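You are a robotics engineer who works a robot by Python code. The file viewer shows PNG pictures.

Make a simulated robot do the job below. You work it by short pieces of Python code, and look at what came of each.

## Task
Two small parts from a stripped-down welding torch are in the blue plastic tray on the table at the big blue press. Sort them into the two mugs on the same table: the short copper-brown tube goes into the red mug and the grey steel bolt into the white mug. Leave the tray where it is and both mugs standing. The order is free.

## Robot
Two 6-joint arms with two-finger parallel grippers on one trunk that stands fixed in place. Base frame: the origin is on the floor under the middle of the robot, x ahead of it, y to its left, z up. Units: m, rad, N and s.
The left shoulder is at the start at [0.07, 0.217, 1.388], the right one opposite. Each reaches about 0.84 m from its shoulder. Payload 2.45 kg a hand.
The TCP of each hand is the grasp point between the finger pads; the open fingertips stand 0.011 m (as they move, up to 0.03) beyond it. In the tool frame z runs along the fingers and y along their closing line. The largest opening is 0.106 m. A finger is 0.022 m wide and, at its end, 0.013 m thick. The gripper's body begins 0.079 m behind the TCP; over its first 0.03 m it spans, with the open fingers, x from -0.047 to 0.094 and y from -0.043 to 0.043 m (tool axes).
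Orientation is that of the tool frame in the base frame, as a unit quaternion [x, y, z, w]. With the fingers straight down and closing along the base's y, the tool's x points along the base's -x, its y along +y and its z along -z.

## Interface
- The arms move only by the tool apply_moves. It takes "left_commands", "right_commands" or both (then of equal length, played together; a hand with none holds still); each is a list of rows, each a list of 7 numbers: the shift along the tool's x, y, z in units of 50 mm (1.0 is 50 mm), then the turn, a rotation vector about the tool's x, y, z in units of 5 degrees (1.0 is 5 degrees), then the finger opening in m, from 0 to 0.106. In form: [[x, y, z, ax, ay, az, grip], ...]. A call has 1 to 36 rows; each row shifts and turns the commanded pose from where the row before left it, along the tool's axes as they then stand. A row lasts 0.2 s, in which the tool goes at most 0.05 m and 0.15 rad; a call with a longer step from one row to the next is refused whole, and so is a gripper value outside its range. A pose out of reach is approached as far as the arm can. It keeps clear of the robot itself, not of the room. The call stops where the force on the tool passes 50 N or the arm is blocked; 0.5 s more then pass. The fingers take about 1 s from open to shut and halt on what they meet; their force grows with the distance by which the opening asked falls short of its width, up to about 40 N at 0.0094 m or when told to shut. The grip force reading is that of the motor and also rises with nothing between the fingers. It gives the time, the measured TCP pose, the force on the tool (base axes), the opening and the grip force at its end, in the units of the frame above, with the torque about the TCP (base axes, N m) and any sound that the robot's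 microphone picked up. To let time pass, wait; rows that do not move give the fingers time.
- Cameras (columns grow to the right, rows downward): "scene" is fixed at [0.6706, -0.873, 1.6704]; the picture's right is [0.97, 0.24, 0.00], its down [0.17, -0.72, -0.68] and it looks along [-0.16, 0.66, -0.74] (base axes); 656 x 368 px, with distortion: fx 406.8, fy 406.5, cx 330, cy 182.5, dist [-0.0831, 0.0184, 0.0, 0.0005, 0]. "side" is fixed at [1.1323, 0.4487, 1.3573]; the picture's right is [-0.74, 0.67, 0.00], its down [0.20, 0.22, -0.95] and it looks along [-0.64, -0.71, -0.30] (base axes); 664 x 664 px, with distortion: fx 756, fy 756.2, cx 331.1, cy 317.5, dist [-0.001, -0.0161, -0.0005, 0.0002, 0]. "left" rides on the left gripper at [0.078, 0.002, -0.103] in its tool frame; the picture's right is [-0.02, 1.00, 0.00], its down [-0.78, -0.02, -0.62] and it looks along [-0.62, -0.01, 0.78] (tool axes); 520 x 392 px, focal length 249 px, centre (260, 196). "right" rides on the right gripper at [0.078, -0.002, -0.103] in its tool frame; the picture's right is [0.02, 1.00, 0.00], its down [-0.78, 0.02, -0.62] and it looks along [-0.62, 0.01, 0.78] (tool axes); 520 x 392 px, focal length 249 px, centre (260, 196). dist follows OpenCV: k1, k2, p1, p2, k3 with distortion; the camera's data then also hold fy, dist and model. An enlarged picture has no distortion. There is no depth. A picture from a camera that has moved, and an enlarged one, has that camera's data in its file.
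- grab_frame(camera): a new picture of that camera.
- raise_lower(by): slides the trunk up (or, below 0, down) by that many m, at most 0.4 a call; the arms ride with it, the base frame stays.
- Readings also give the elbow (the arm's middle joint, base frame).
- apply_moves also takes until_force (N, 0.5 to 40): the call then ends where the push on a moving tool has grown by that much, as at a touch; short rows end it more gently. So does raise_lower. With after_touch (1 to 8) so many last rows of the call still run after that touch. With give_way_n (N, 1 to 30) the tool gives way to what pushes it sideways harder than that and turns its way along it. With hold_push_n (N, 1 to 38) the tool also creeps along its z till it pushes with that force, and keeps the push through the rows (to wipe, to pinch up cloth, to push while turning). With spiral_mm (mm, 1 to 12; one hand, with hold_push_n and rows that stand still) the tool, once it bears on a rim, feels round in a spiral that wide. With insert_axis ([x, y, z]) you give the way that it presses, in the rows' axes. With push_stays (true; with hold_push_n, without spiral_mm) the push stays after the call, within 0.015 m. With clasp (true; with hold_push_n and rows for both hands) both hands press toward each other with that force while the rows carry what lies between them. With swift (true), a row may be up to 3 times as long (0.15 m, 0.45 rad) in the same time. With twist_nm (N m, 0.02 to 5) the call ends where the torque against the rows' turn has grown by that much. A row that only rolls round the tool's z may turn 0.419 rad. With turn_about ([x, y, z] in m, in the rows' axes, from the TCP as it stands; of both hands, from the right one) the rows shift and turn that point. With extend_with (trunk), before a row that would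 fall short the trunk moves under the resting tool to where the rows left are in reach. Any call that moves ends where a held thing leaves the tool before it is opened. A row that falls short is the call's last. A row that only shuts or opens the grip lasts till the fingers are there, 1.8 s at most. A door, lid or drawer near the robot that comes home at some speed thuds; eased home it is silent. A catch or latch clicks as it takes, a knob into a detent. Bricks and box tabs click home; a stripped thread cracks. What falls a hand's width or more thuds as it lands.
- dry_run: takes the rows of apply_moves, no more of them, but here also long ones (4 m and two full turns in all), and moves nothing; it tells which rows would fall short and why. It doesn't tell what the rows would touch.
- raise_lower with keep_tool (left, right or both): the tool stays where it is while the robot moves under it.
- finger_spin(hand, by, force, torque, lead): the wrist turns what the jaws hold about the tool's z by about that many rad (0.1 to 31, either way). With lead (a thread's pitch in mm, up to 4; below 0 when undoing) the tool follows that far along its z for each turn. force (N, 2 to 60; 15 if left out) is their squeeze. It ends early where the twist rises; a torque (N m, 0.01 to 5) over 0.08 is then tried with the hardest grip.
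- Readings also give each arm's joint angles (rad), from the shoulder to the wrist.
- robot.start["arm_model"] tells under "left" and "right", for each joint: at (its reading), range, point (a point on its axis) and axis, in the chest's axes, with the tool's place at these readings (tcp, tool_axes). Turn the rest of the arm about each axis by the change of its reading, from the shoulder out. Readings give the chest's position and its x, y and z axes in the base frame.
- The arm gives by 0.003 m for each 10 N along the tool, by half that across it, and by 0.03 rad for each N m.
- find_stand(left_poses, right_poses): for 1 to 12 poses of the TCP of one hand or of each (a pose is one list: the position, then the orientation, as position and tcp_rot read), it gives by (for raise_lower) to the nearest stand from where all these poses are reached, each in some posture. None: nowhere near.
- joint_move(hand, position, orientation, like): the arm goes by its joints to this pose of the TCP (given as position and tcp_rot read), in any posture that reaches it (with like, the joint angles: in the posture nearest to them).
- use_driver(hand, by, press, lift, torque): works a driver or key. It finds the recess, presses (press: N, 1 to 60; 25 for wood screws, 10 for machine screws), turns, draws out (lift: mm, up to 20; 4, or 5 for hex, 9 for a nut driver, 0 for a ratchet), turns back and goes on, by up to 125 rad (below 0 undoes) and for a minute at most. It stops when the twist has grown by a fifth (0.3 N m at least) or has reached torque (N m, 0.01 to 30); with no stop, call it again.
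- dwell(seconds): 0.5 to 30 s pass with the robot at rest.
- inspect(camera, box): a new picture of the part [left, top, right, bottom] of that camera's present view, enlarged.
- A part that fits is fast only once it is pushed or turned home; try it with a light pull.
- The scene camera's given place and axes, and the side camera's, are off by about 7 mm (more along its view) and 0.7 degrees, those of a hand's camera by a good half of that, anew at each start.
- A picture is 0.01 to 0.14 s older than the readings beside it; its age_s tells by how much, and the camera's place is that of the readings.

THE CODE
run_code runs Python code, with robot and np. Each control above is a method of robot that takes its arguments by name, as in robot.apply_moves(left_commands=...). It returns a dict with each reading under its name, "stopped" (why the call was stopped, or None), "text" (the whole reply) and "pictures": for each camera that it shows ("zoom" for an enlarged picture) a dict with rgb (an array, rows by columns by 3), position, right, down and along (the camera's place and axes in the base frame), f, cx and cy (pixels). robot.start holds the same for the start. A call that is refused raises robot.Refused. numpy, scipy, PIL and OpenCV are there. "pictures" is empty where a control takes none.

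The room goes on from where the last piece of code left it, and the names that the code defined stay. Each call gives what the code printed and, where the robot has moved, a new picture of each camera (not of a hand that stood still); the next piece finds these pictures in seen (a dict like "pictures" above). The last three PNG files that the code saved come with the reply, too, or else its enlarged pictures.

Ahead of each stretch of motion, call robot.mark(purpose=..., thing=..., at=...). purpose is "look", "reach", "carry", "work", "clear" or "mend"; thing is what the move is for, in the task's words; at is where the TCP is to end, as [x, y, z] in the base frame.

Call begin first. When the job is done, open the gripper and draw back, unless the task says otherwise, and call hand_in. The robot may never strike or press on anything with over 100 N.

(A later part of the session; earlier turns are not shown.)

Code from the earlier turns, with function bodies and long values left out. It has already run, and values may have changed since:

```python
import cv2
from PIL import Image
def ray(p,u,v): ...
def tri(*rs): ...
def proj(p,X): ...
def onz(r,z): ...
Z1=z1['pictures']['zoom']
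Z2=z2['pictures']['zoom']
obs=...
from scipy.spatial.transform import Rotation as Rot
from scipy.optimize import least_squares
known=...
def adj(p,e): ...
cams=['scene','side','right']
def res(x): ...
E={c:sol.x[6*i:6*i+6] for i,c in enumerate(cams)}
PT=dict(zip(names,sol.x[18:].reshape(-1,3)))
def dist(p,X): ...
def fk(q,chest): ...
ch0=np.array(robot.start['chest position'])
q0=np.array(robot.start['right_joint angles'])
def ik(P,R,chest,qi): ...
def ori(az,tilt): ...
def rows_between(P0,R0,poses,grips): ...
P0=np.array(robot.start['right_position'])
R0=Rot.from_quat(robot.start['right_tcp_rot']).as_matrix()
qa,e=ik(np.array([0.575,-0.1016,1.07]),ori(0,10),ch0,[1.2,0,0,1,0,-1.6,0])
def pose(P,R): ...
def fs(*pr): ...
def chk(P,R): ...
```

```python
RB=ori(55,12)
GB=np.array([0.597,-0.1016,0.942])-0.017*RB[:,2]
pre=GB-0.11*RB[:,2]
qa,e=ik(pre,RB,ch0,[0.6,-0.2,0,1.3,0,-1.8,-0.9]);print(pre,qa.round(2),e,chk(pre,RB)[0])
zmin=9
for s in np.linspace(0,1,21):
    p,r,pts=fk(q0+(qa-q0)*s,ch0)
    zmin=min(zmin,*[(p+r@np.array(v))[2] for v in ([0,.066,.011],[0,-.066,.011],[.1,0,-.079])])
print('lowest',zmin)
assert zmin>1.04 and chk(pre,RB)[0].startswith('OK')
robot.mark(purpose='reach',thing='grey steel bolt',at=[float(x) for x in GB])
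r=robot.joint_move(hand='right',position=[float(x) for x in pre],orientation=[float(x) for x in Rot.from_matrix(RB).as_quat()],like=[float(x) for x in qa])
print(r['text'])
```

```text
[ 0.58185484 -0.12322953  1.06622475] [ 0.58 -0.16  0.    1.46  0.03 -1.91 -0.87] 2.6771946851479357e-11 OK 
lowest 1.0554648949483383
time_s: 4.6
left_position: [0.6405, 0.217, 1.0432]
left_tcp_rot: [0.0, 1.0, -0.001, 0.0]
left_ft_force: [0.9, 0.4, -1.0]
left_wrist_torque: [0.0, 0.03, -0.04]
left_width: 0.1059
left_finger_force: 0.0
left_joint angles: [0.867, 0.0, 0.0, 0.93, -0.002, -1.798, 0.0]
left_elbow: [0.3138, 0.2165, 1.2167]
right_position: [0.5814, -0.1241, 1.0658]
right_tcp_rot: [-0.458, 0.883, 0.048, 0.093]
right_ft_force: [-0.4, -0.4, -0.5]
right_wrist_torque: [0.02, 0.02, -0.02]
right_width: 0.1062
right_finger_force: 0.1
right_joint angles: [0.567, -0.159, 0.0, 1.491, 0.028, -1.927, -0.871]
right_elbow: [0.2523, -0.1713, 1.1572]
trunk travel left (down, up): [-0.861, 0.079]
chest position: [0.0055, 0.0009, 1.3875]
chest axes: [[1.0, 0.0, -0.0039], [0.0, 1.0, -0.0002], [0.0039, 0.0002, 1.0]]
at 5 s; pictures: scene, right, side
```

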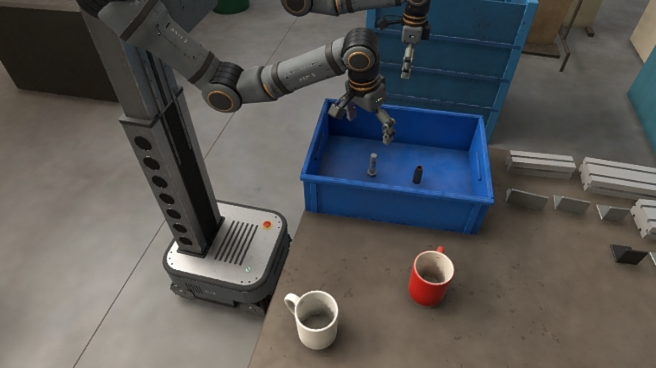

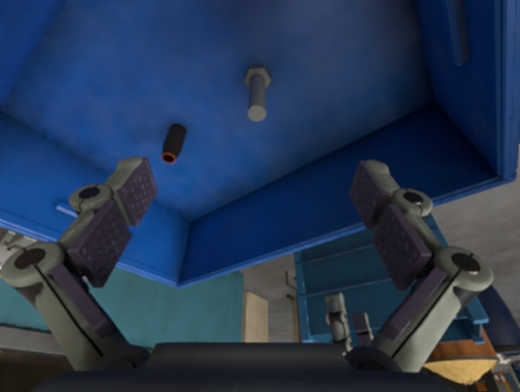

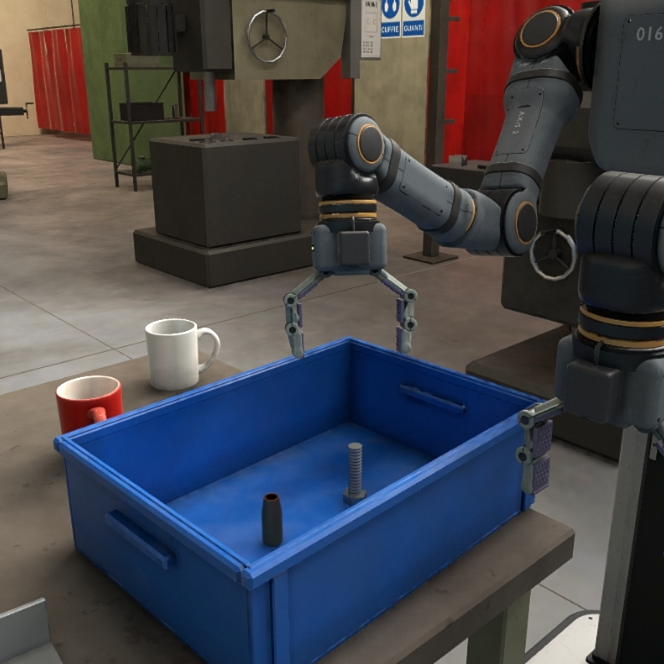

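```python
last=r
A1=robot.inspect(camera='right',box=[140,50,300,170])['pictures']['zoom']
A2=robot.inspect(camera='side',box=[275,240,425,390])['pictures']['zoom']
A3=robot.inspect(camera='scene',box=[315,80,425,150])['pictures']['zoom']
for n in('bolt','tube'):print(n,proj(A1,PT[n]))
def cur(r): return np.array(r['right_position']),Rot.from_quat(r['right_tcp_rot']).as_matrix()
P,R=cur(last)
for s in(-1,1):
    X=P+R@[0,s*0.053,0.011];print(proj(adj(A2,E['side']),X),proj(adj(A3,E['scene']),X))
```

```text
bolt [386.7790938  206.59597068]
tube [103.31806018 349.99077899]
[132.79195184 513.63875058] [410.6051478 317.9206465]
[545.94765848 494.48002959] [242.69183171 205.48632344]
at 5 s; pictures: 096_zoom.png, 097_zoom.png, 098_zoom.png
```

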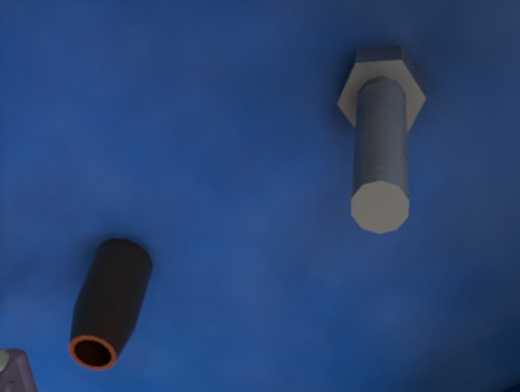

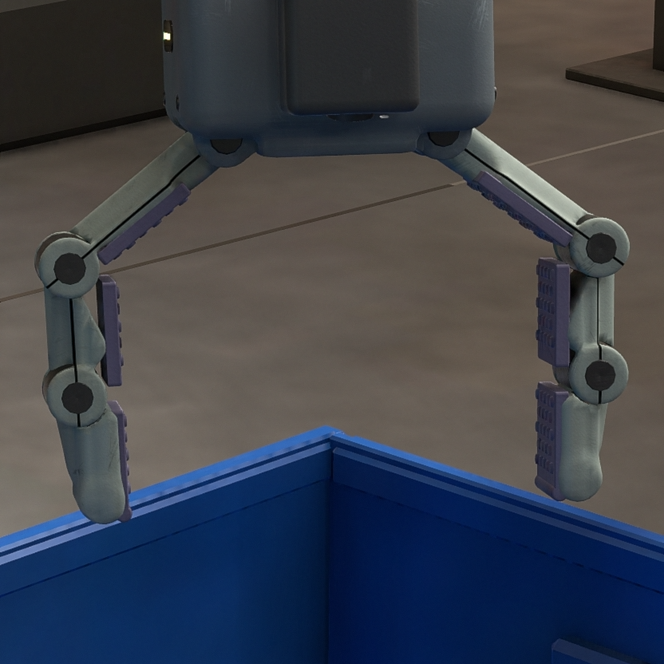

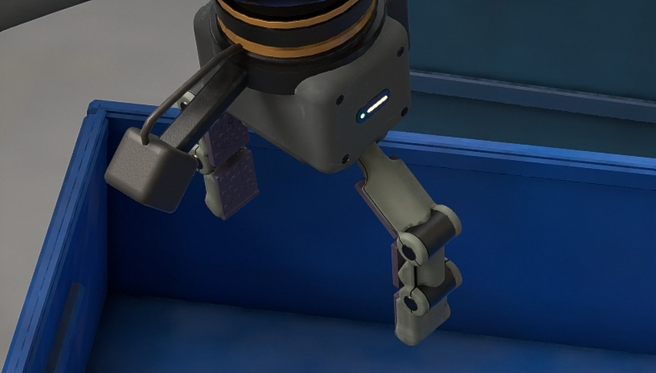

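```python
A4=robot.inspect(camera='right',box=[60,140,180,230])['pictures']['zoom']
A5=robot.inspect(camera='right',box=[330,140,450,230])['pictures']['zoom']
for s,A in((-1,A4),(1,A5)):
    print([proj(A,P+R@[x,s*0.053,0.011]).round(1) for x in(0.011,-0.011)],proj(A,P+R@[0.0125,s*0.0664,-0.019]))
```

```text
[array([424.3,  69.2]), array([462.3, 214.7])] [186.33920096 203.60713312]
[array([123.4,  85.5]), array([ 79.9, 227.7])] [353.58201049 225.95137086]
at 5 s; pictures: 099_zoom.png, 100_zoom.png
```

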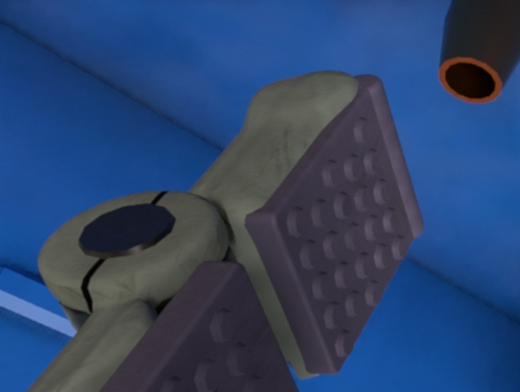

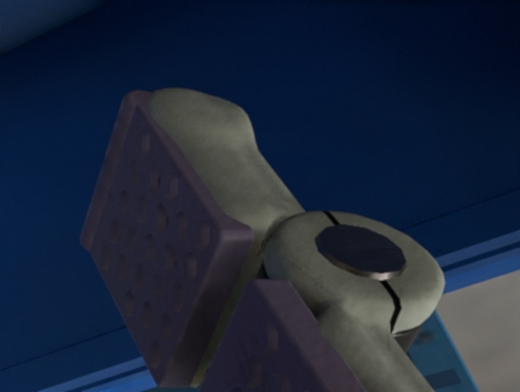

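```python
def adjc(c,p,e):
    if c!='right': return adj(p,e)
    B=np.array([p['right'],p['down'],p['along']]).T
    return adj(p,np.r_[B@e[:3],B@e[3:]])
obs['bolt'].append(('right',A1,380,207));obs['tube'].append(('right',A1,93,353))
obs['head']=[('scene',Z1,196,212),('side',Z2,508,323),('right',A1,381.5,99)]
known+= [('side',A2,128,517,P+R@[0,-.054,.011]),('side',A2,546,493,P+R@[0,.054,.011]),('scene',A3,242,206,P+R@[0,.054,.011])]
hk=[(A4,382,80,P+R@[.011,-.055,.011]),(A4,424,228,P+R@[-.011,-.055,.011]),(A5,124,96,P+R@[.011,.055,.011]),(A5,80,240,P+R@[-.011,.055,.011]),(A4,127,229,P+R@[.0125,-.0675,-.02]),(A5,360,249,P+R@[.0125,.0675,-.02])]
def fit():
    global E,PT
    names=list(obs)
    def res(x):
        E={c:x[6*i:6*i+6] for i,c in enumerate(cams)};Pp=x[18:].reshape(-1,3);r=[]
        for c in cams:
            s=0.6 if c=='right' else 1
            r+=list(E[c][:3]/(0.005*s))+list(E[c][3:]/(0.008*s))
        def rr(c,p,u,v,X,s):
            o,d=ray(adjc(c,p,E[c]),u,v);return list(np.cross(np.array(X)-o,d)/s)
        for n,X in zip(names,Pp):
            for c,p,u,v in obs[n]: r+=rr(c,p,u,v,X,0.004 if n.startswith('c_') else 0.001)
        for c,p,u,v,X in known: r+=rr(c,p,u,v,X,0.0015)
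        for p,u,v,X in hk: r+=rr('right',p,u,v,X,0.001)
        return np.array(r)
    x0=np.r_[np.zeros(18),np.concatenate([tri(*[ray(p,u,v) for c,p,u,v in obs[n]])[0] for n in names])]
    sol=least_squares(res,x0);print(sol.cost)
    E={c:sol.x[6*i:6*i+6] for i,c in enumerate(cams)};print({c:E[c].round(4) for c in E})
    PT=dict(zip(names,sol.x[18:].reshape(-1,3)))
    for n in PT: print(n,PT[n].round(4))
fit()
from scipy.interpolate import PchipInterpolator
def path(way,vmax=0.035,wmax=6.5,ease=True):
    # way: rows [x,y,z,az,tilt,grip]; smooth path with eased ends
    W=np.array(way,float)
    seg=np.maximum(np.linalg.norm(np.diff(W[:,:3],axis=0),axis=1)/vmax,np.linalg.norm(np.diff(W[:,3:5],axis=0),axis=1)/wmax)
    s=np.r_[0,np.cumsum(np.maximum(seg,1e-3))];f=PchipInterpolator(s,W,axis=0)
    u=np.linspace(0,s[-1],600);D=f(u)
    c=np.r_[0,np.cumsum(np.maximum(np.linalg.norm(np.diff(D[:,:3],axis=0),axis=1)/vmax,np.linalg.norm(np.diff(D[:,3:5],axis=0),axis=1)/wmax))]
    n=2
    while True:
        v=np.array([min(1,(i+1)/3,(n-i)/3) for i in range(n)])
        if v.sum()>=c[-1]:break
        n+=1
    return f(np.interp(np.cumsum(v)/v.sum()*c[-1],c,u))
def mk(start,pts): return rows_between(start[:3],ori(start[3],start[4]),[(p[:3],ori(p[3],p[4])) for p in pts],[p[5] for p in pts])
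b=PT['bolt']
GB=np.array([b[0],b[1],b[2]-0.009])-0.0215*RB[:,2]
print('GB',GB,'tips',GB+0.0305*RB[:,2])
st=[*pre,55,12,0.106]
down=path([st,[*(GB-0.04*RB[:,2]),55,12,0.045],[*GB,55,12,0.045]],vmax=0.022)
w=PT['white'];RW=ori(0,12);GW=np.array([w[0],w[1],0])-0.0215*RW[:,2]*[1,1,0]
carry=path([[*GB,55,12,.006],[GB[0],GB[1]-0.005,1.02,55,12,.006],[0.60,-0.17,1.105,42,13,.006],[0.60,-0.27,1.125,28,15,.006],[0.575,-0.47,1.115,6,13,.006],[GW[0],GW[1],1.085,0,12,.006]])
allp=np.vstack([down,carry,[[GW[0],GW[1],0.965,0,12,.006]]]);print(len(down),len(carry))
q=np.array(last['right_joint angles'])
for p in allp:
    q,e=ik(p[:3],ori(p[3],p[4]),ch0,q);print(p.round(3),q.round(2),round(e,4))
print(robot.dry_run(right_commands=mk(st,allp))['text'])
```

```text
8.569274940843028
{'scene': array([-0.0044, -0.0002, -0.0016,  0.0095,  0.0057, -0.0062]), 'side': array([ 0.0006,  0.0023,  0.002 ,  0.006 , -0.007 ,  0.0004]), 'right': array([ 0.0023, -0.0021,  0.0019, -0.0047,  0.0009,  0.0008])}
c_near_right [ 0.4504 -0.2641  1.0049]
c_far_right [ 0.8771 -0.2416  1.0066]
c_near_left [0.4337 0.0432 1.0012]
c_far_left [0.862  0.0616 1.0061]
tube [ 0.717  -0.1016  0.937 ]
bolt [ 0.5964 -0.1012  0.9533]
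tubebot [ 0.7174 -0.1006  0.8835]
white [ 0.5628 -0.5552  0.9715]
red [ 0.7664 -0.4167  0.9732]
head [ 0.5964 -0.1012  0.892 ]
GB [ 0.59380614 -0.10491083  0.96530912] tips [ 0.59744336 -0.09971634  0.93547562]
7 18
[ 0.583 -0.122  1.06  55.    12.     0.095] [ 0.57 -0.16  0.    1.45  0.03 -1.89 -0.87] 0.0
[ 0.584 -0.119  1.046 55.    12.     0.076] [ 0.56 -0.16  0.    1.42  0.02 -1.85 -0.87] 0.0
[ 5.860e-01 -1.160e-01  1.026e+00  5.500e+01  1.200e+01  5.400e-02] [ 0.55 -0.17  0.    1.38  0.02 -1.8  -0.88] 0.0
[ 5.890e-01 -1.120e-01  1.006e+00  5.500e+01  1.200e+01  4.500e-02] [ 0.54 -0.17  0.    1.32  0.02 -1.74 -0.88] 0.0
[ 5.91e-01 -1.08e-01  9.86e-01  5.50e+01  1.20e+01  4.50e-02] [ 0.54 -0.17  0.    1.26  0.02 -1.67 -0.88] 0.0
[ 5.93e-01 -1.06e-01  9.72e-01  5.50e+01  1.20e+01  4.50e-02] [ 0.54 -0.17  0.    1.22  0.01 -1.63 -0.88] 0.0
[ 5.94e-01 -1.05e-01  9.65e-01  5.50e+01  1.20e+01  4.50e-02] [ 0.54 -0.17  0.    1.2   0.01 -1.61 -0.88] 0.0
[ 5.94e-01 -1.05e-01  9.77e-01  5.50e+01  1.20e+01  6.00e-03] [ 0.54 -0.17  0.    1.23  0.01 -1.64 -0.88] 0.0
[ 5.94e-01 -1.07e-01  1.00e+00  5.50e+01  1.20e+01  6.00e-03] [ 0.55 -0.18  0.    1.28  0.01 -1.71 -0.88] 0.0
[ 5.9400e-01 -1.1400e-01  1.0340e+00  5.4493e+01  1.2034e+01  6.0000e-03] [ 0.58 -0.17  0.    1.35  0.02 -1.8  -0.86] 0.0
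[ 5.9600e-01 -1.2900e-01  1.0660e+00  5.0956e+01  1.2278e+01  6.0000e-03] [ 0.61 -0.14  0.    1.4   0.05 -1.87 -0.8 ] 0.0
[ 5.9900e-01 -1.5100e-01  1.0920e+00  4.5766e+01  1.2669e+01  6.0000e-03] [ 0.64 -0.09  0.    1.45  0.09 -1.93 -0.72] 0.0
[ 6.0000e-01 -1.8200e-01  1.1090e+00  4.0049e+01  1.3248e+01  6.0000e-03] [ 0.65 -0.01  0.    1.49  0.15 -1.96 -0.62] 0.0
[ 6.0000e-01 -2.1500e-01  1.1190e+00  3.5105e+01  1.4127e+01  6.0000e-03] [ 0.65  0.08  0.    1.52  0.23 -1.97 -0.54] 0.0
[ 6.0000e-01 -2.5000e-01  1.1240e+00  3.0552e+01  1.4843e+01  6.0000e-03] [ 0.65  0.18  0.    1.53  0.32 -1.95 -0.47] 0.0
[ 6.000e-01 -2.850e-01  1.125e+00  2.617e+01  1.498e+01  6.000e-03] [ 0.65  0.27  0.    1.52  0.39 -1.93 -0.42] 0.0
[ 5.9800e-01 -3.2000e-01  1.1240e+00  2.1893e+01  1.4791e+01  6.0000e-03] [ 0.64  0.36  0.    1.5   0.45 -1.9  -0.36] 0.0
[ 5.9400e-01 -3.5400e-01  1.1230e+00  1.7780e+01  1.4457e+01  6.0000e-03] [ 0.63  0.44  0.    1.47  0.51 -1.88 -0.32] 0.0
[ 5.8900e-01 -3.8900e-01  1.1210e+00  1.3893e+01  1.4035e+01  6.0000e-03] [ 0.63  0.52  0.    1.44  0.56 -1.85 -0.29] 0.0
[ 5.8300e-01 -4.2300e-01  1.1190e+00  1.0297e+01  1.3579e+01  6.0000e-03] [ 0.62  0.6   0.    1.39  0.61 -1.82 -0.27] 0.0
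[ 5.7700e-01 -4.5800e-01  1.1160e+00  7.0620e+00  1.3142e+01  6.0000e-03] [ 0.62  0.66  0.    1.34  0.65 -1.78 -0.26] 0.0
[ 5.7100e-01 -4.9200e-01  1.1110e+00  4.2700e+00  1.2758e+01  6.0000e-03] [ 0.63  0.72  0.    1.26  0.67 -1.74 -0.27] 0.0
[ 5.650e-01 -5.240e-01  1.099e+00  1.940e+00  1.238e+01  6.000e-03] [ 0.64  0.75  0.    1.17  0.69 -1.69 -0.3 ] 0.0
[ 5.6100e-01 -5.4500e-01  1.0900e+00  6.0900e-01  1.2128e+01  6.0000e-03] [ 0.64  0.77  0.    1.1   0.69 -1.65 -0.33] 0.0
[ 5.580e-01 -5.550e-01  1.085e+00  0.000e+00  1.200e+01  6.000e-03] [ 0.65  0.78  0.    1.06  0.69 -1.63 -0.35] 0.0
[ 5.58e-01 -5.55e-01  9.65e-01  0.00e+00  1.20e+01  6.00e-03] [ 0.63  0.67  0.    0.78  0.62 -1.34 -0.47] 0.0
every row is in reach
at 5 s; pictures: scene, side
```

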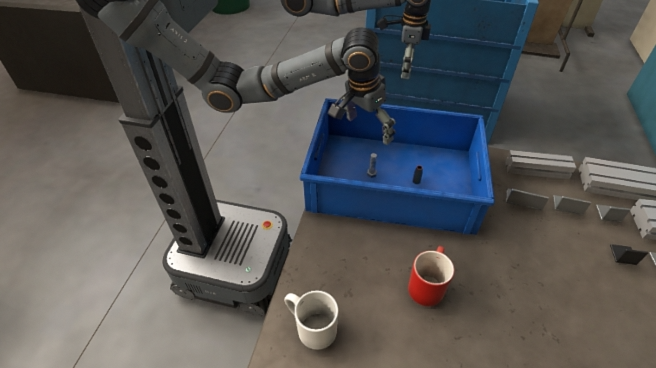

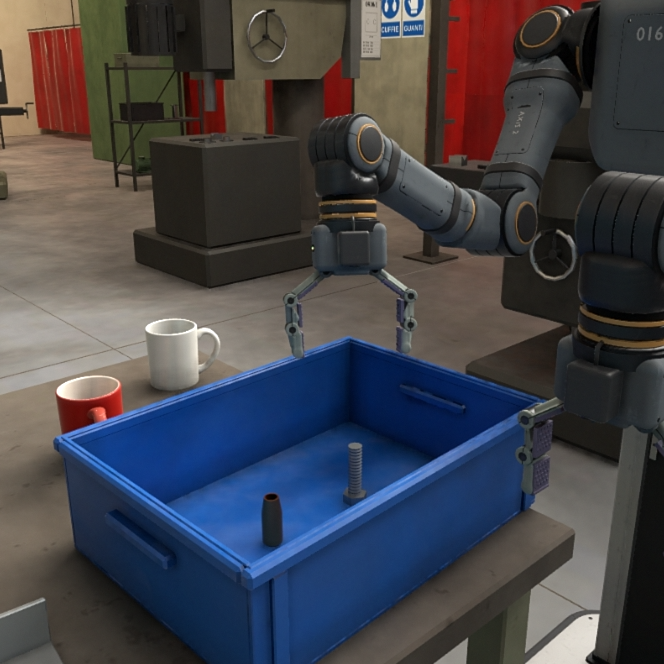

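```python
np.set_printoptions(suppress=True,precision=4)
def show(r):
    print({k:r[k] for k in r if k.startswith('right_') or k in('stopped','time_s','chest position')})
    for l in r['text'].split('\n'):
        if not l.startswith(('left_','right_','chest','trunk','time_s')):print(l)
robot.mark(purpose='reach',thing='grey steel bolt',at=[float(x) for x in GB])
last=robot.apply_moves(right_commands=mk(st,down));show(last)
st=list(down[-1])
B1=robot.inspect(camera='side',box=[295,390,415,510])['pictures']['zoom']
B2=robot.inspect(camera='scene',box=[320,120,430,185])['pictures']['zoom']
B3=robot.inspect(camera='right',box=[180,70,340,210])['pictures']['zoom']
```

```text
{'stopped': None, 'time_s': 6.4, 'right_position': [0.5941, -0.103, 0.9643], 'right_tcp_rot': [-0.46, 0.882, 0.049, 0.093], 'right_ft_force': [-1.0, 0.0, 0.2], 'right_wrist_torque': [-0.01, -0.01, -0.01], 'right_width': 0.0451, 'right_finger_force': 0.1, 'right_joint angles': [0.522, -0.175, 0.0, 1.232, 0.01, -1.621, -0.881], 'right_elbow': [0.2443, -0.1684, 1.1499], 'chest position': [0.0054, 0.001, 1.3875]}
right joints allow a turn about the tool's z of: [3.84, -2.094]
at 6 s; pictures: scene, right, side, 104_zoom.png, 105_zoom.png, 106_zoom.png
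```

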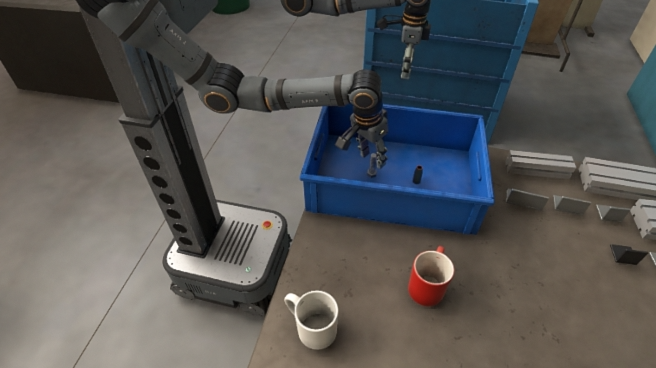

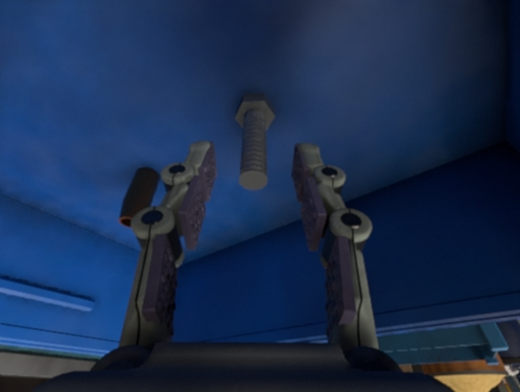

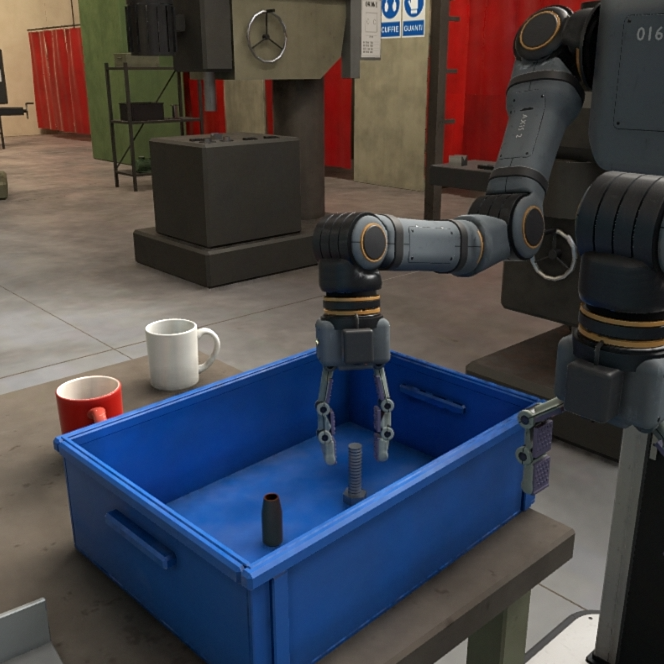

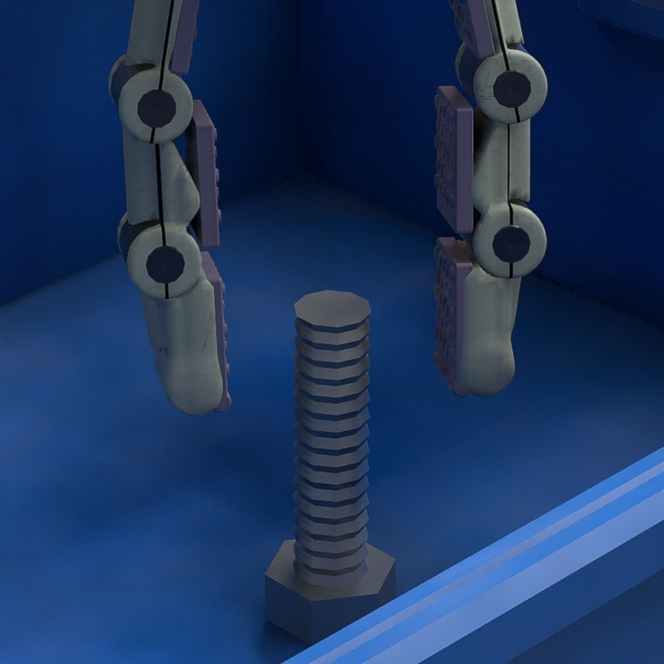

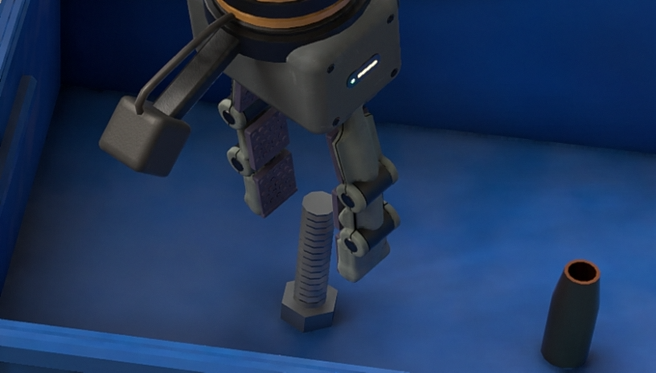

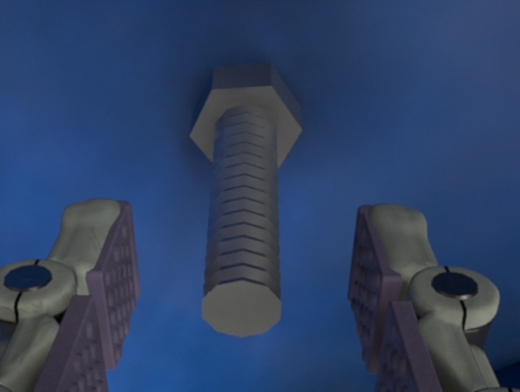

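```python
last=robot.apply_moves(right_commands=[[0,0,0,0,0,0,0.004]]);show(last)
B1=robot.inspect(camera='side',box=[295,390,415,510])['pictures']['zoom']
B2=robot.inspect(camera='scene',box=[320,120,430,185])['pictures']['zoom']
B3=robot.inspect(camera='right',box=[180,70,340,210])['pictures']['zoom']
```

```text
{'stopped': None, 'time_s': 7.4, 'right_position': [0.5936, -0.1053, 0.9649], 'right_tcp_rot': [-0.46, 0.882, 0.049, 0.093], 'right_ft_force': [0.1, -0.8, -0.5], 'right_mean force': [0.24, 0.06, 0.24], 'right_wrist_torque': [-0.03, -0.01, 0.0], 'right_width': 0.0152, 'right_finger_force': 39.7, 'right_joint angles': [0.52, -0.175, 0.0, 1.234, 0.01, -1.623, -0.881], 'right_elbow': [0.2423, -0.1655, 1.1509], 'chest position': [0.0055, 0.0009, 1.3875]}
right joints allow a turn about the tool's z of: [3.84, -2.094]
at 7 s; pictures: scene, right, side, 109_zoom.png, 110_zoom.png, 111_zoom.png
```

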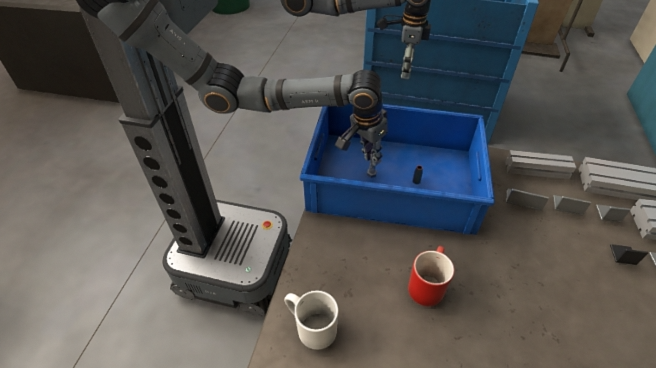

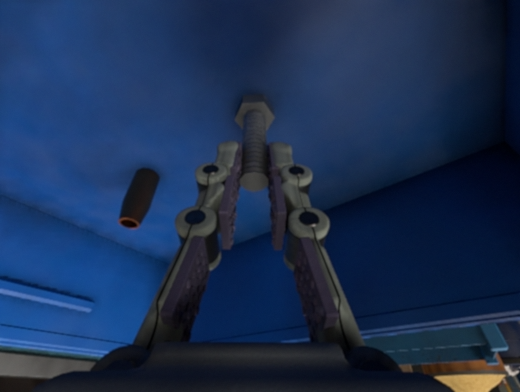

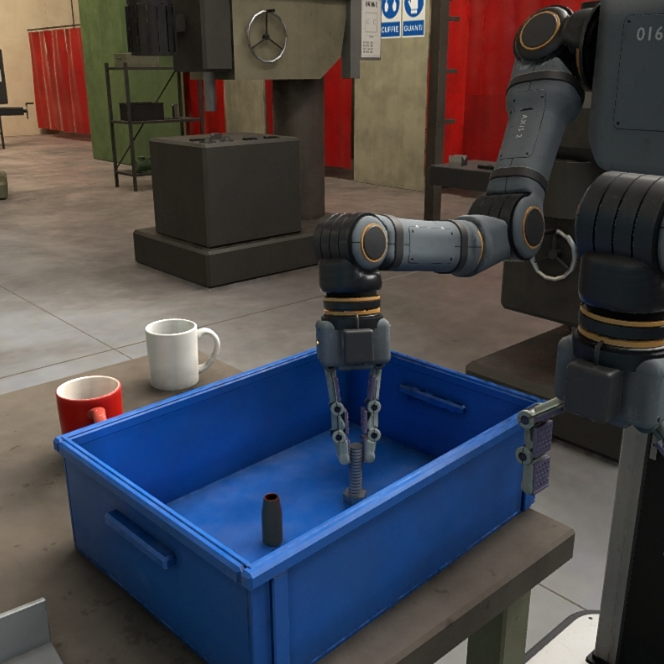

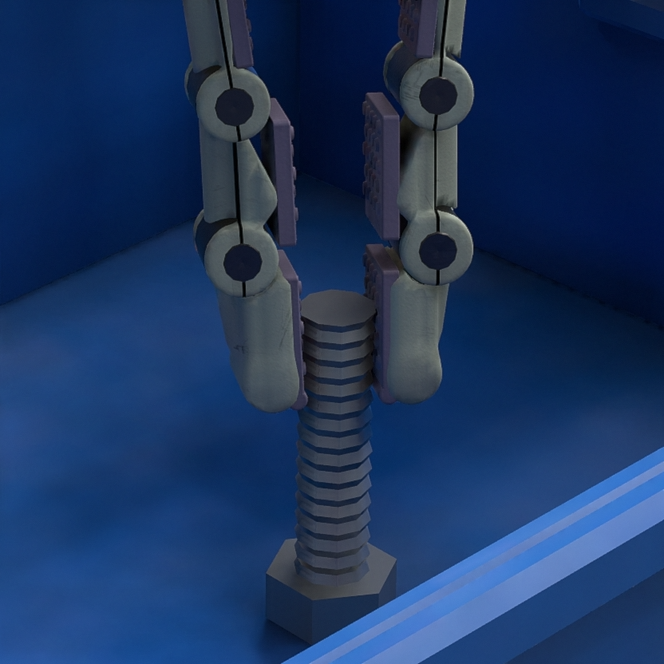

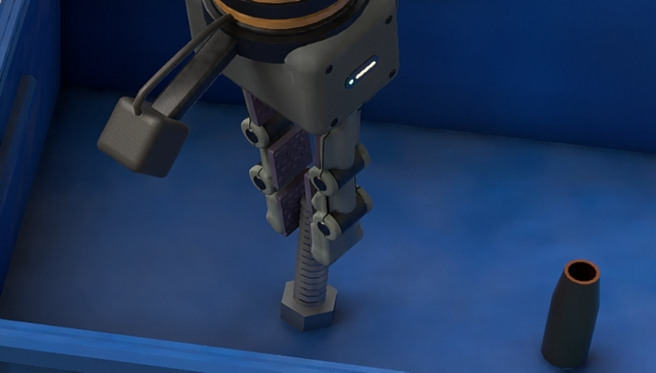

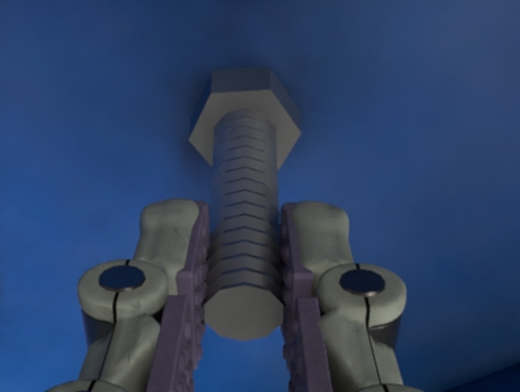

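```python
GW=np.array([w[0]-0.0005,w[1],0.968]);g=.004
st=[*GB,55,12,g]
carry=path([st,[GB[0],GB[1]-0.005,1.02,55,12,g],[0.60,-0.17,1.105,42,13,g],[0.60,-0.27,1.125,28,15,g],[0.578,-0.47,1.115,6,13,g],[GW[0],GW[1],1.078,0,12,g]])
robot.mark(purpose='carry',thing='grey steel bolt into the white mug',at=[float(x) for x in GW])
last=robot.apply_moves(right_commands=mk(st,carry));show(last)
st=list(carry[-1])
C1=robot.inspect(camera='side',box=[90,200,260,400])['pictures']['zoom']
C2=robot.inspect(camera='scene',box=[240,250,400,355])['pictures']['zoom']
C3=robot.inspect(camera='right',box=[170,40,350,200])['pictures']['zoom']
```

```text
{'stopped': 'stopped in row 9 (right hand): the held thing left the tool; the commanded pose is now the measured one', 'time_s': 9.6, 'right_position': [0.6009, -0.2466, 1.123], 'right_tcp_rot': [-0.265, 0.955, 0.037, 0.125], 'right_ft_force': [-0.8, -0.9, 0.1], 'right_wrist_torque': [-0.01, 0.01, 0.0], 'right_width': 0.0043, 'right_finger_force': 0.1, 'right_joint angles': [0.641, 0.178, 0.0, 1.553, 0.323, -1.963, -0.473], 'right_elbow': [0.2702, -0.2679, 1.1685], 'chest position': [0.0054, -0.0008, 1.3879]}
right joints allow a turn about the tool's z of: [3.491, -2.443]
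heard: thud
stopped in row 9 (right hand): the held thing left the tool; the commanded pose is now the measured one
at 10 s; pictures: scene, right, side, 114_zoom.png, 115_zoom.png, 116_zoom.png
```

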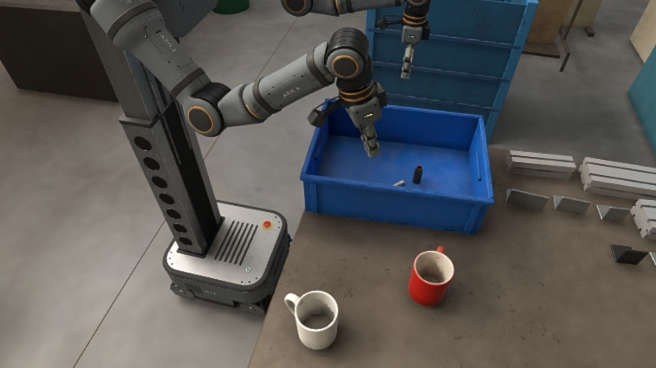

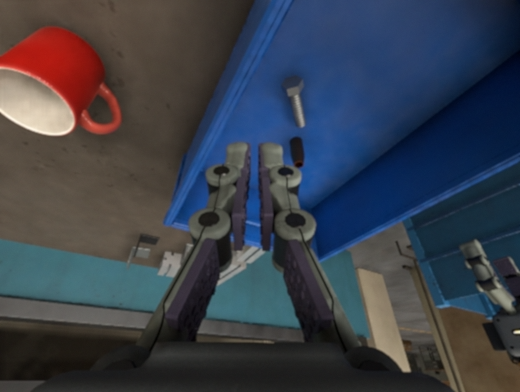

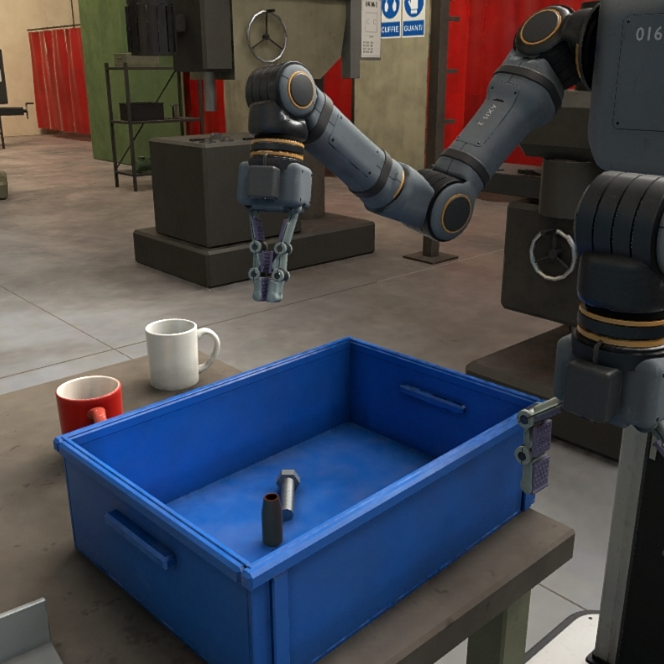

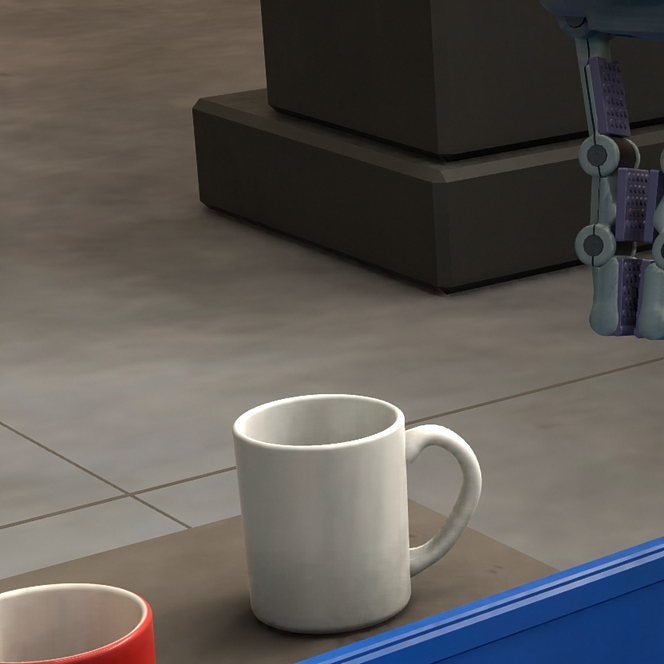

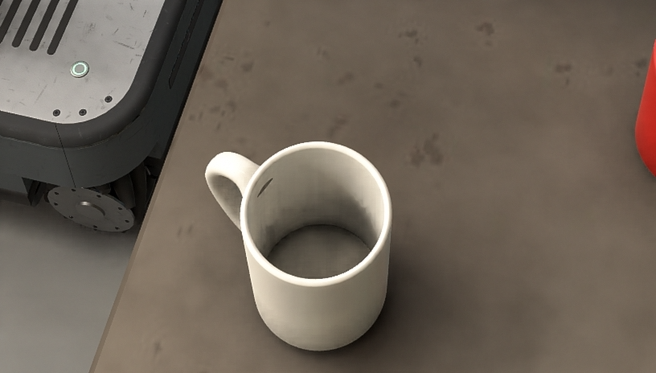

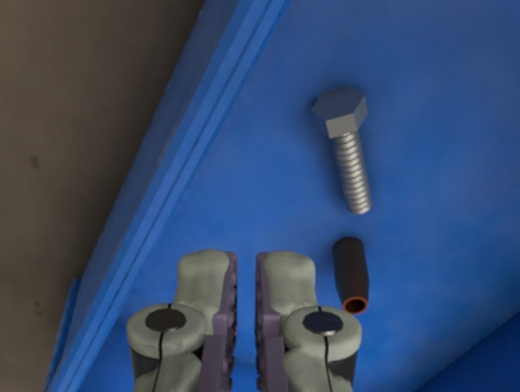

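```python
D1=robot.inspect(camera='side',box=[235,455,335,555])['pictures']['zoom']
D2=robot.inspect(camera='scene',box=[365,155,445,200])['pictures']['zoom']
D3=robot.inspect(camera='right',box=[240,68,360,174])['pictures']['zoom']
print(proj(adjc('side',D1,E['side']),PT['tube']),proj(adjc('scene',D2,E['scene']),PT['tube']),proj(adjc('right',D3,E['right']),PT['tube']))
```

```text
[240.3707 275.1509] [446.7762 103.5831] [253.8198 357.7709]
at 10 s; pictures: 118_zoom.png, 119_zoom.png, 120_zoom.png
```

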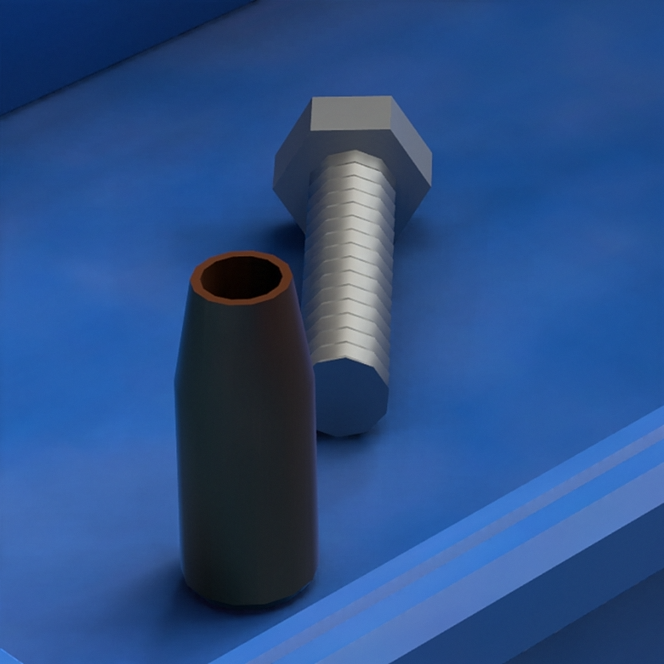

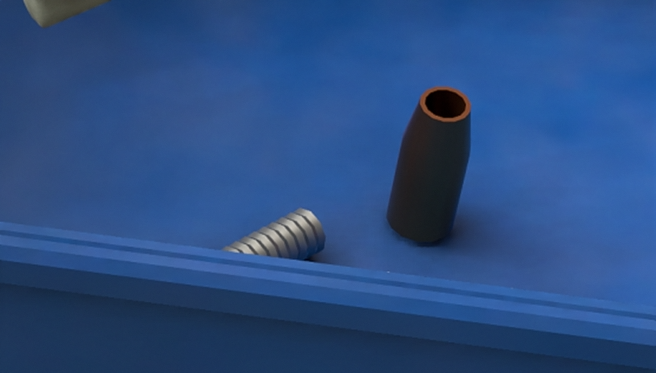

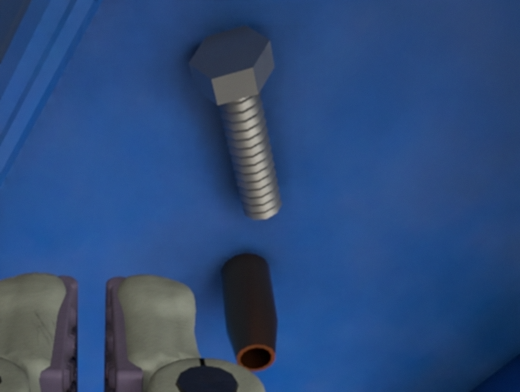

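```python
def T(*a): return tri(*[ray(adjc(c,p,E[c]),u,v) for c,p,u,v in a])
obs['tube'].append(('right',D3,256,357))
obs['hA']=[('side',D1,312,97),('right',D3,211.5,79)]
obs['hB']=[('side',D1,392,96),('right',D3,253,67)]
obs['hC']=[('side',D1,311,131),('right',D3,218,105)]
obs['hD']=[('side',D1,391,129),('right',D3,259,93)]
obs['tip']=[('side',D1,343,397),('scene',D2,312,231),('right',D3,263,206)]
fit()
hc=np.mean([PT[k] for k in('hA','hB','hC','hD')],axis=0);d=PT['tip']-hc
print(hc,d,np.degrees(np.arctan2(d[1],d[0])),np.linalg.norm(d[:2]))
print(T(('side',D1,248,570),('scene',D2,420,222),('right',D3,246,270)))
```

```text
9.345289552569355
{'scene': array([-0.0043, -0.0001, -0.0022,  0.0099,  0.0063, -0.0061]), 'side': array([ 0.0003,  0.0023,  0.0016,  0.0058, -0.0067,  0.0006]), 'right': array([ 0.0023, -0.0021,  0.0021, -0.0047,  0.0008,  0.0004])}
c_near_right [ 0.4503 -0.2641  1.0051]
c_far_right [ 0.8768 -0.2416  1.0066]
c_near_left [0.4336 0.0427 1.0016]
c_far_left [0.8617 0.0616 1.006 ]
tube [ 0.7166 -0.1015  0.9371]
bolt [ 0.5963 -0.1012  0.9534]
tubebot [ 0.7172 -0.1006  0.8836]
white [ 0.5627 -0.555   0.9717]
red [ 0.7662 -0.4167  0.9732]
head [ 0.5963 -0.1012  0.8922]
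hA [ 0.6414 -0.1786  0.9075]
hB [ 0.6305 -0.1694  0.9074]
hC [ 0.6482 -0.1705  0.9067]
hD [ 0.6372 -0.1614  0.9067]
tip [ 0.682  -0.1206  0.8906]
[ 0.6393 -0.17    0.9071] [ 0.0426  0.0493 -0.0165] 49.161108702397804 0.06518682702044928
(array([ 0.7166, -0.1012,  0.8832]), [0.0005, 0.0005, 0.0007])
at 10 s; pictures: none, as the robot has not moved
```

```python
F1=robot.inspect(camera='scene',box=[375,243,490,308])['pictures']['zoom']
F2=robot.inspect(camera='side',box=[35,345,145,455])['pictures']['zoom']
F3=robot.inspect(camera='right',box=[0,20,160,140])['pictures']['zoom']
def circ(c,r,z,n=40):return [np.array([c[0]+r*np.cos(a),c[1]+r*np.sin(a),z]) for a in np.linspace(0,2*np.pi,n,endpoint=False)]
def overlay(c,p,sets,name):
    im=p['rgb'].copy();q=adjc(c,p,E[c])
    for pts,col in sets:
        for X in pts:
            u,v=proj(q,X);cv2.circle(im,(int(round(u)),int(round(v))),1,col,-1)
    Image.fromarray(im).save(name)
m=PT['red']
for c,p in(('scene',F1),('side',F2),('right',F3)):
    overlay(c,p,[(circ(m,.037,m[2]),(0,255,0)),(circ(m,.0415,m[2]-.002),(0,255,255)),(circ(m,.035,.886),(255,255,0))],f'ov_{c}.png')
```

```text
at 10 s; pictures: ov_scene.png, ov_side.png, ov_right.png
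```

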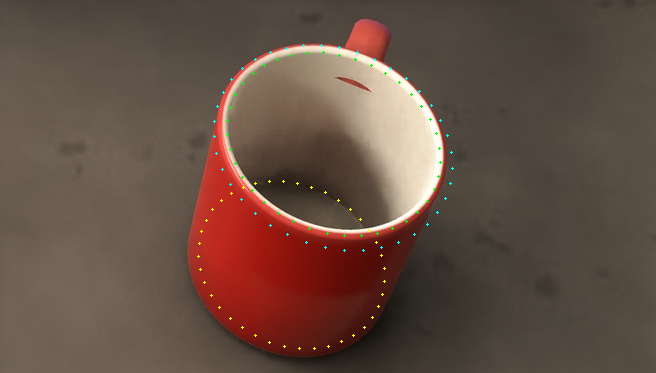

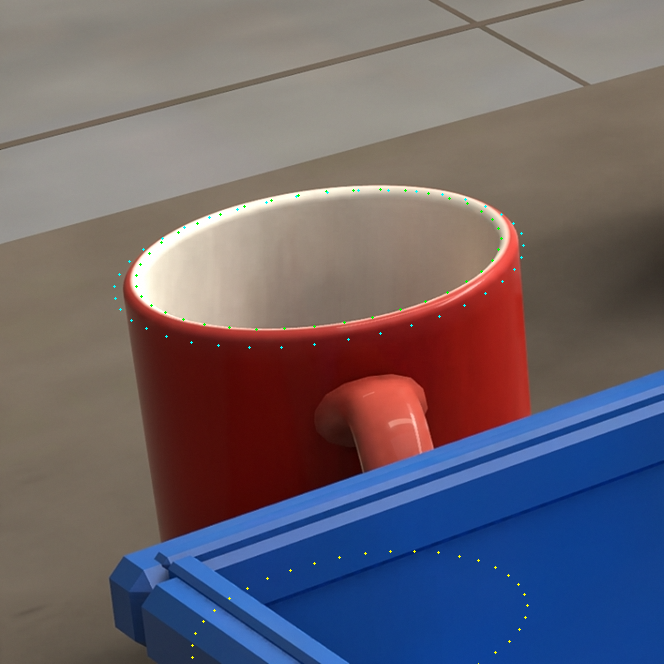

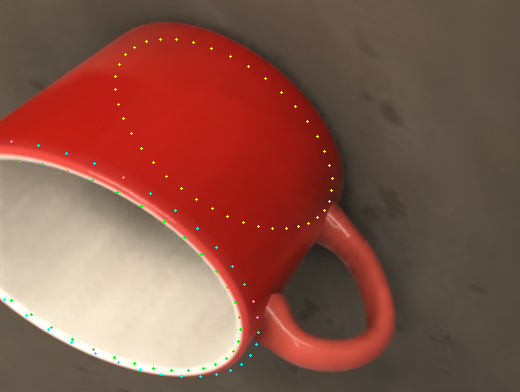

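```python
def fingers(wd):
    h=wd/2;pts=[]
    for z in np.linspace(0.005,0.030,8):
        t=0.0125 if z<0.027 else 0.009
        for x in(-1,1): pts+= [[x*.0108,h,z],[x*.0105,h+t-.003,z],[x*.008,h+t,z]]
    for zc,yc in((0,.0125),(-.031,.0135)):
        for a in np.linspace(0,2*np.pi,16,endpoint=False):
            for x in(-.0125,.0125): pts.append([x,h+yc+.0077*np.cos(a),zc+.0077*np.sin(a)])
    for z in np.linspace(-.079,0,24):
        for x in(-1,1): pts+=[[x*.0108,h,z],[x*.0108,h+.005,z],[x*.008,h+.018,z]]
    pts=np.array(pts);return np.vstack([pts,pts*[1,-1,1]])
def mugclear(X,m,zr=0.974):
    r=np.hypot(X[:,0]-m[0],X[:,1]-m[1]);dz=np.maximum(X[:,2]-(zr-.0022),0)
    return (np.hypot(r-.0378,dz)-.0023).min()
m=PT['red'];Fg=fingers(0.028)
for t in(27,29,31,33):
    best=None
    for off in np.arange(-.016,.006,.002):
        R=ori(-16,t);u=np.array([np.cos(np.radians(-16)),np.sin(np.radians(-16)),0])
        for z in np.arange(1.01,.95,-.001):
            Pp=np.array([m[0],m[1],z])+off*u
            if mugclear(Pp+Fg@R.T,m)<.003:break
        q,e=ik(Pp+[0,0,.16],R,ch0,[1.2,.3,0,.6,0,-1.2,0])
        print(t,round(off,3),round(z+.001,3),round(q[3],2),round(e,4),end=' | ')
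    print()
# bolt, gripped under the head
def boltpts(tg,sg):
    # tool frame; tip toward +x; tg = lean at grasp
    ax=np.array([np.cos(np.radians(tg+3.8)),0,np.sin(np.radians(tg+3.8))]);n=np.array([-ax[2],0,ax[0]]);c=np.array([0,0,.0225]);pts=[]
    for a in np.linspace(0,2*np.pi,12,endpoint=False):
        d=np.cos(a)*np.array([0,1,0])+np.sin(a)*n
        for s in np.linspace(0,.06,7):pts.append(c+(s-sg)*ax+.008*d)
        for s in(-.01,0):pts.append(c+(s-sg)*ax+.0139*d)
    return np.array(pts)
m=PT['white']
for tg in(5,12):
  Bp=boltpts(tg,.014)
  for t in(40,50,60,70):
    best=(9,)
    R=ori(-70,t);u=np.array([np.cos(np.radians(-70)),np.sin(np.radians(-70)),0]);X=np.vstack([fingers(.034),fingers(.015),Bp])@R.T
    for off in np.arange(-.04,.02,.002):
        for z in np.arange(1.08,.95,-.001):
            Pp=np.array([m[0],m[1],z])+off*u
            if mugclear(Pp+X,m,.973)<.003:break
        if z<best[0]:best=(z,off,z+(Bp@R.T)[:,2].min())
    print('bolt',tg,t,np.round(best,3))
```

```text
27 -0.016 0.99 0.58 0.0 | 27 -0.014 0.989 0.54 0.0 | 27 -0.012 0.989 0.5 0.0 | 27 -0.01 0.988 0.46 0.0 | 27 -0.008 0.988 0.4 0.0 | 27 -0.006 0.987 0.33 0.0 | 27 -0.004 0.987 0.19 0.0004 | 27 -0.002 0.986 0.19 0.0019 | 27 0.0 0.994 0.19 0.003 | 27 0.002 0.996 0.19 0.0043 | 27 0.004 0.999 0.19 0.0057 | 
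29 -0.016 0.99 0.67 0.0 | 29 -0.014 0.99 0.65 0.0 | 29 -0.012 0.989 0.61 0.0 | 29 -0.01 0.989 0.58 0.0 | 29 -0.008 0.988 0.55 0.0 | 29 -0.006 0.988 0.51 0.0 | 29 -0.004 0.987 0.46 0.0 | 29 -0.002 0.986 0.41 0.0 | 29 0.0 0.994 0.37 0.0 | 29 0.002 0.997 0.28 0.0 | 29 0.004 0.999 0.19 0.0009 | 
31 -0.016 0.99 0.75 0.0 | 31 -0.014 0.99 0.73 0.0 | 31 -0.012 0.989 0.7 0.0 | 31 -0.01 0.989 0.67 0.0 | 31 -0.008 0.988 0.65 0.0 | 31 -0.006 0.988 0.62 0.0 | 31 -0.004 0.987 0.58 0.0 | 31 -0.002 0.986 0.55 0.0 | 31 0.0 0.994 0.52 0.0 | 31 0.002 0.997 0.49 0.0 | 31 0.004 0.998 0.44 0.0 | 
33 -0.016 0.99 0.82 0.0 | 33 -0.014 0.99 0.8 0.0 | 33 -0.012 0.989 0.77 0.0 | 33 -0.01 0.989 0.75 0.0 | 33 -0.008 0.988 0.73 0.0 | 33 -0.006 0.988 0.7 0.0 | 33 -0.004 0.987 0.67 0.0 | 33 -0.002 0.991 0.65 0.0 | 33 0.0 0.994 0.63 0.0 | 33 0.002 0.997 0.6 0.0 | 33 0.004 0.998 0.57 0.0 | 
bolt 5 40 [ 0.988 -0.008  0.931]
bolt 5 50 [ 0.988 -0.006  0.93 ]
bolt 5 60 [ 0.989 -0.014  0.932]
bolt 5 70 [ 0.989 -0.018  0.935]
bolt 12 40 [ 0.988 -0.008  0.928]
bolt 12 50 [ 0.988 -0.006  0.928]
bolt 12 60 [ 0.989 -0.014  0.931]
bolt 12 70 [ 0.989 -0.018  0.935]
at 10 s; pictures: none, as the robot has not moved
```

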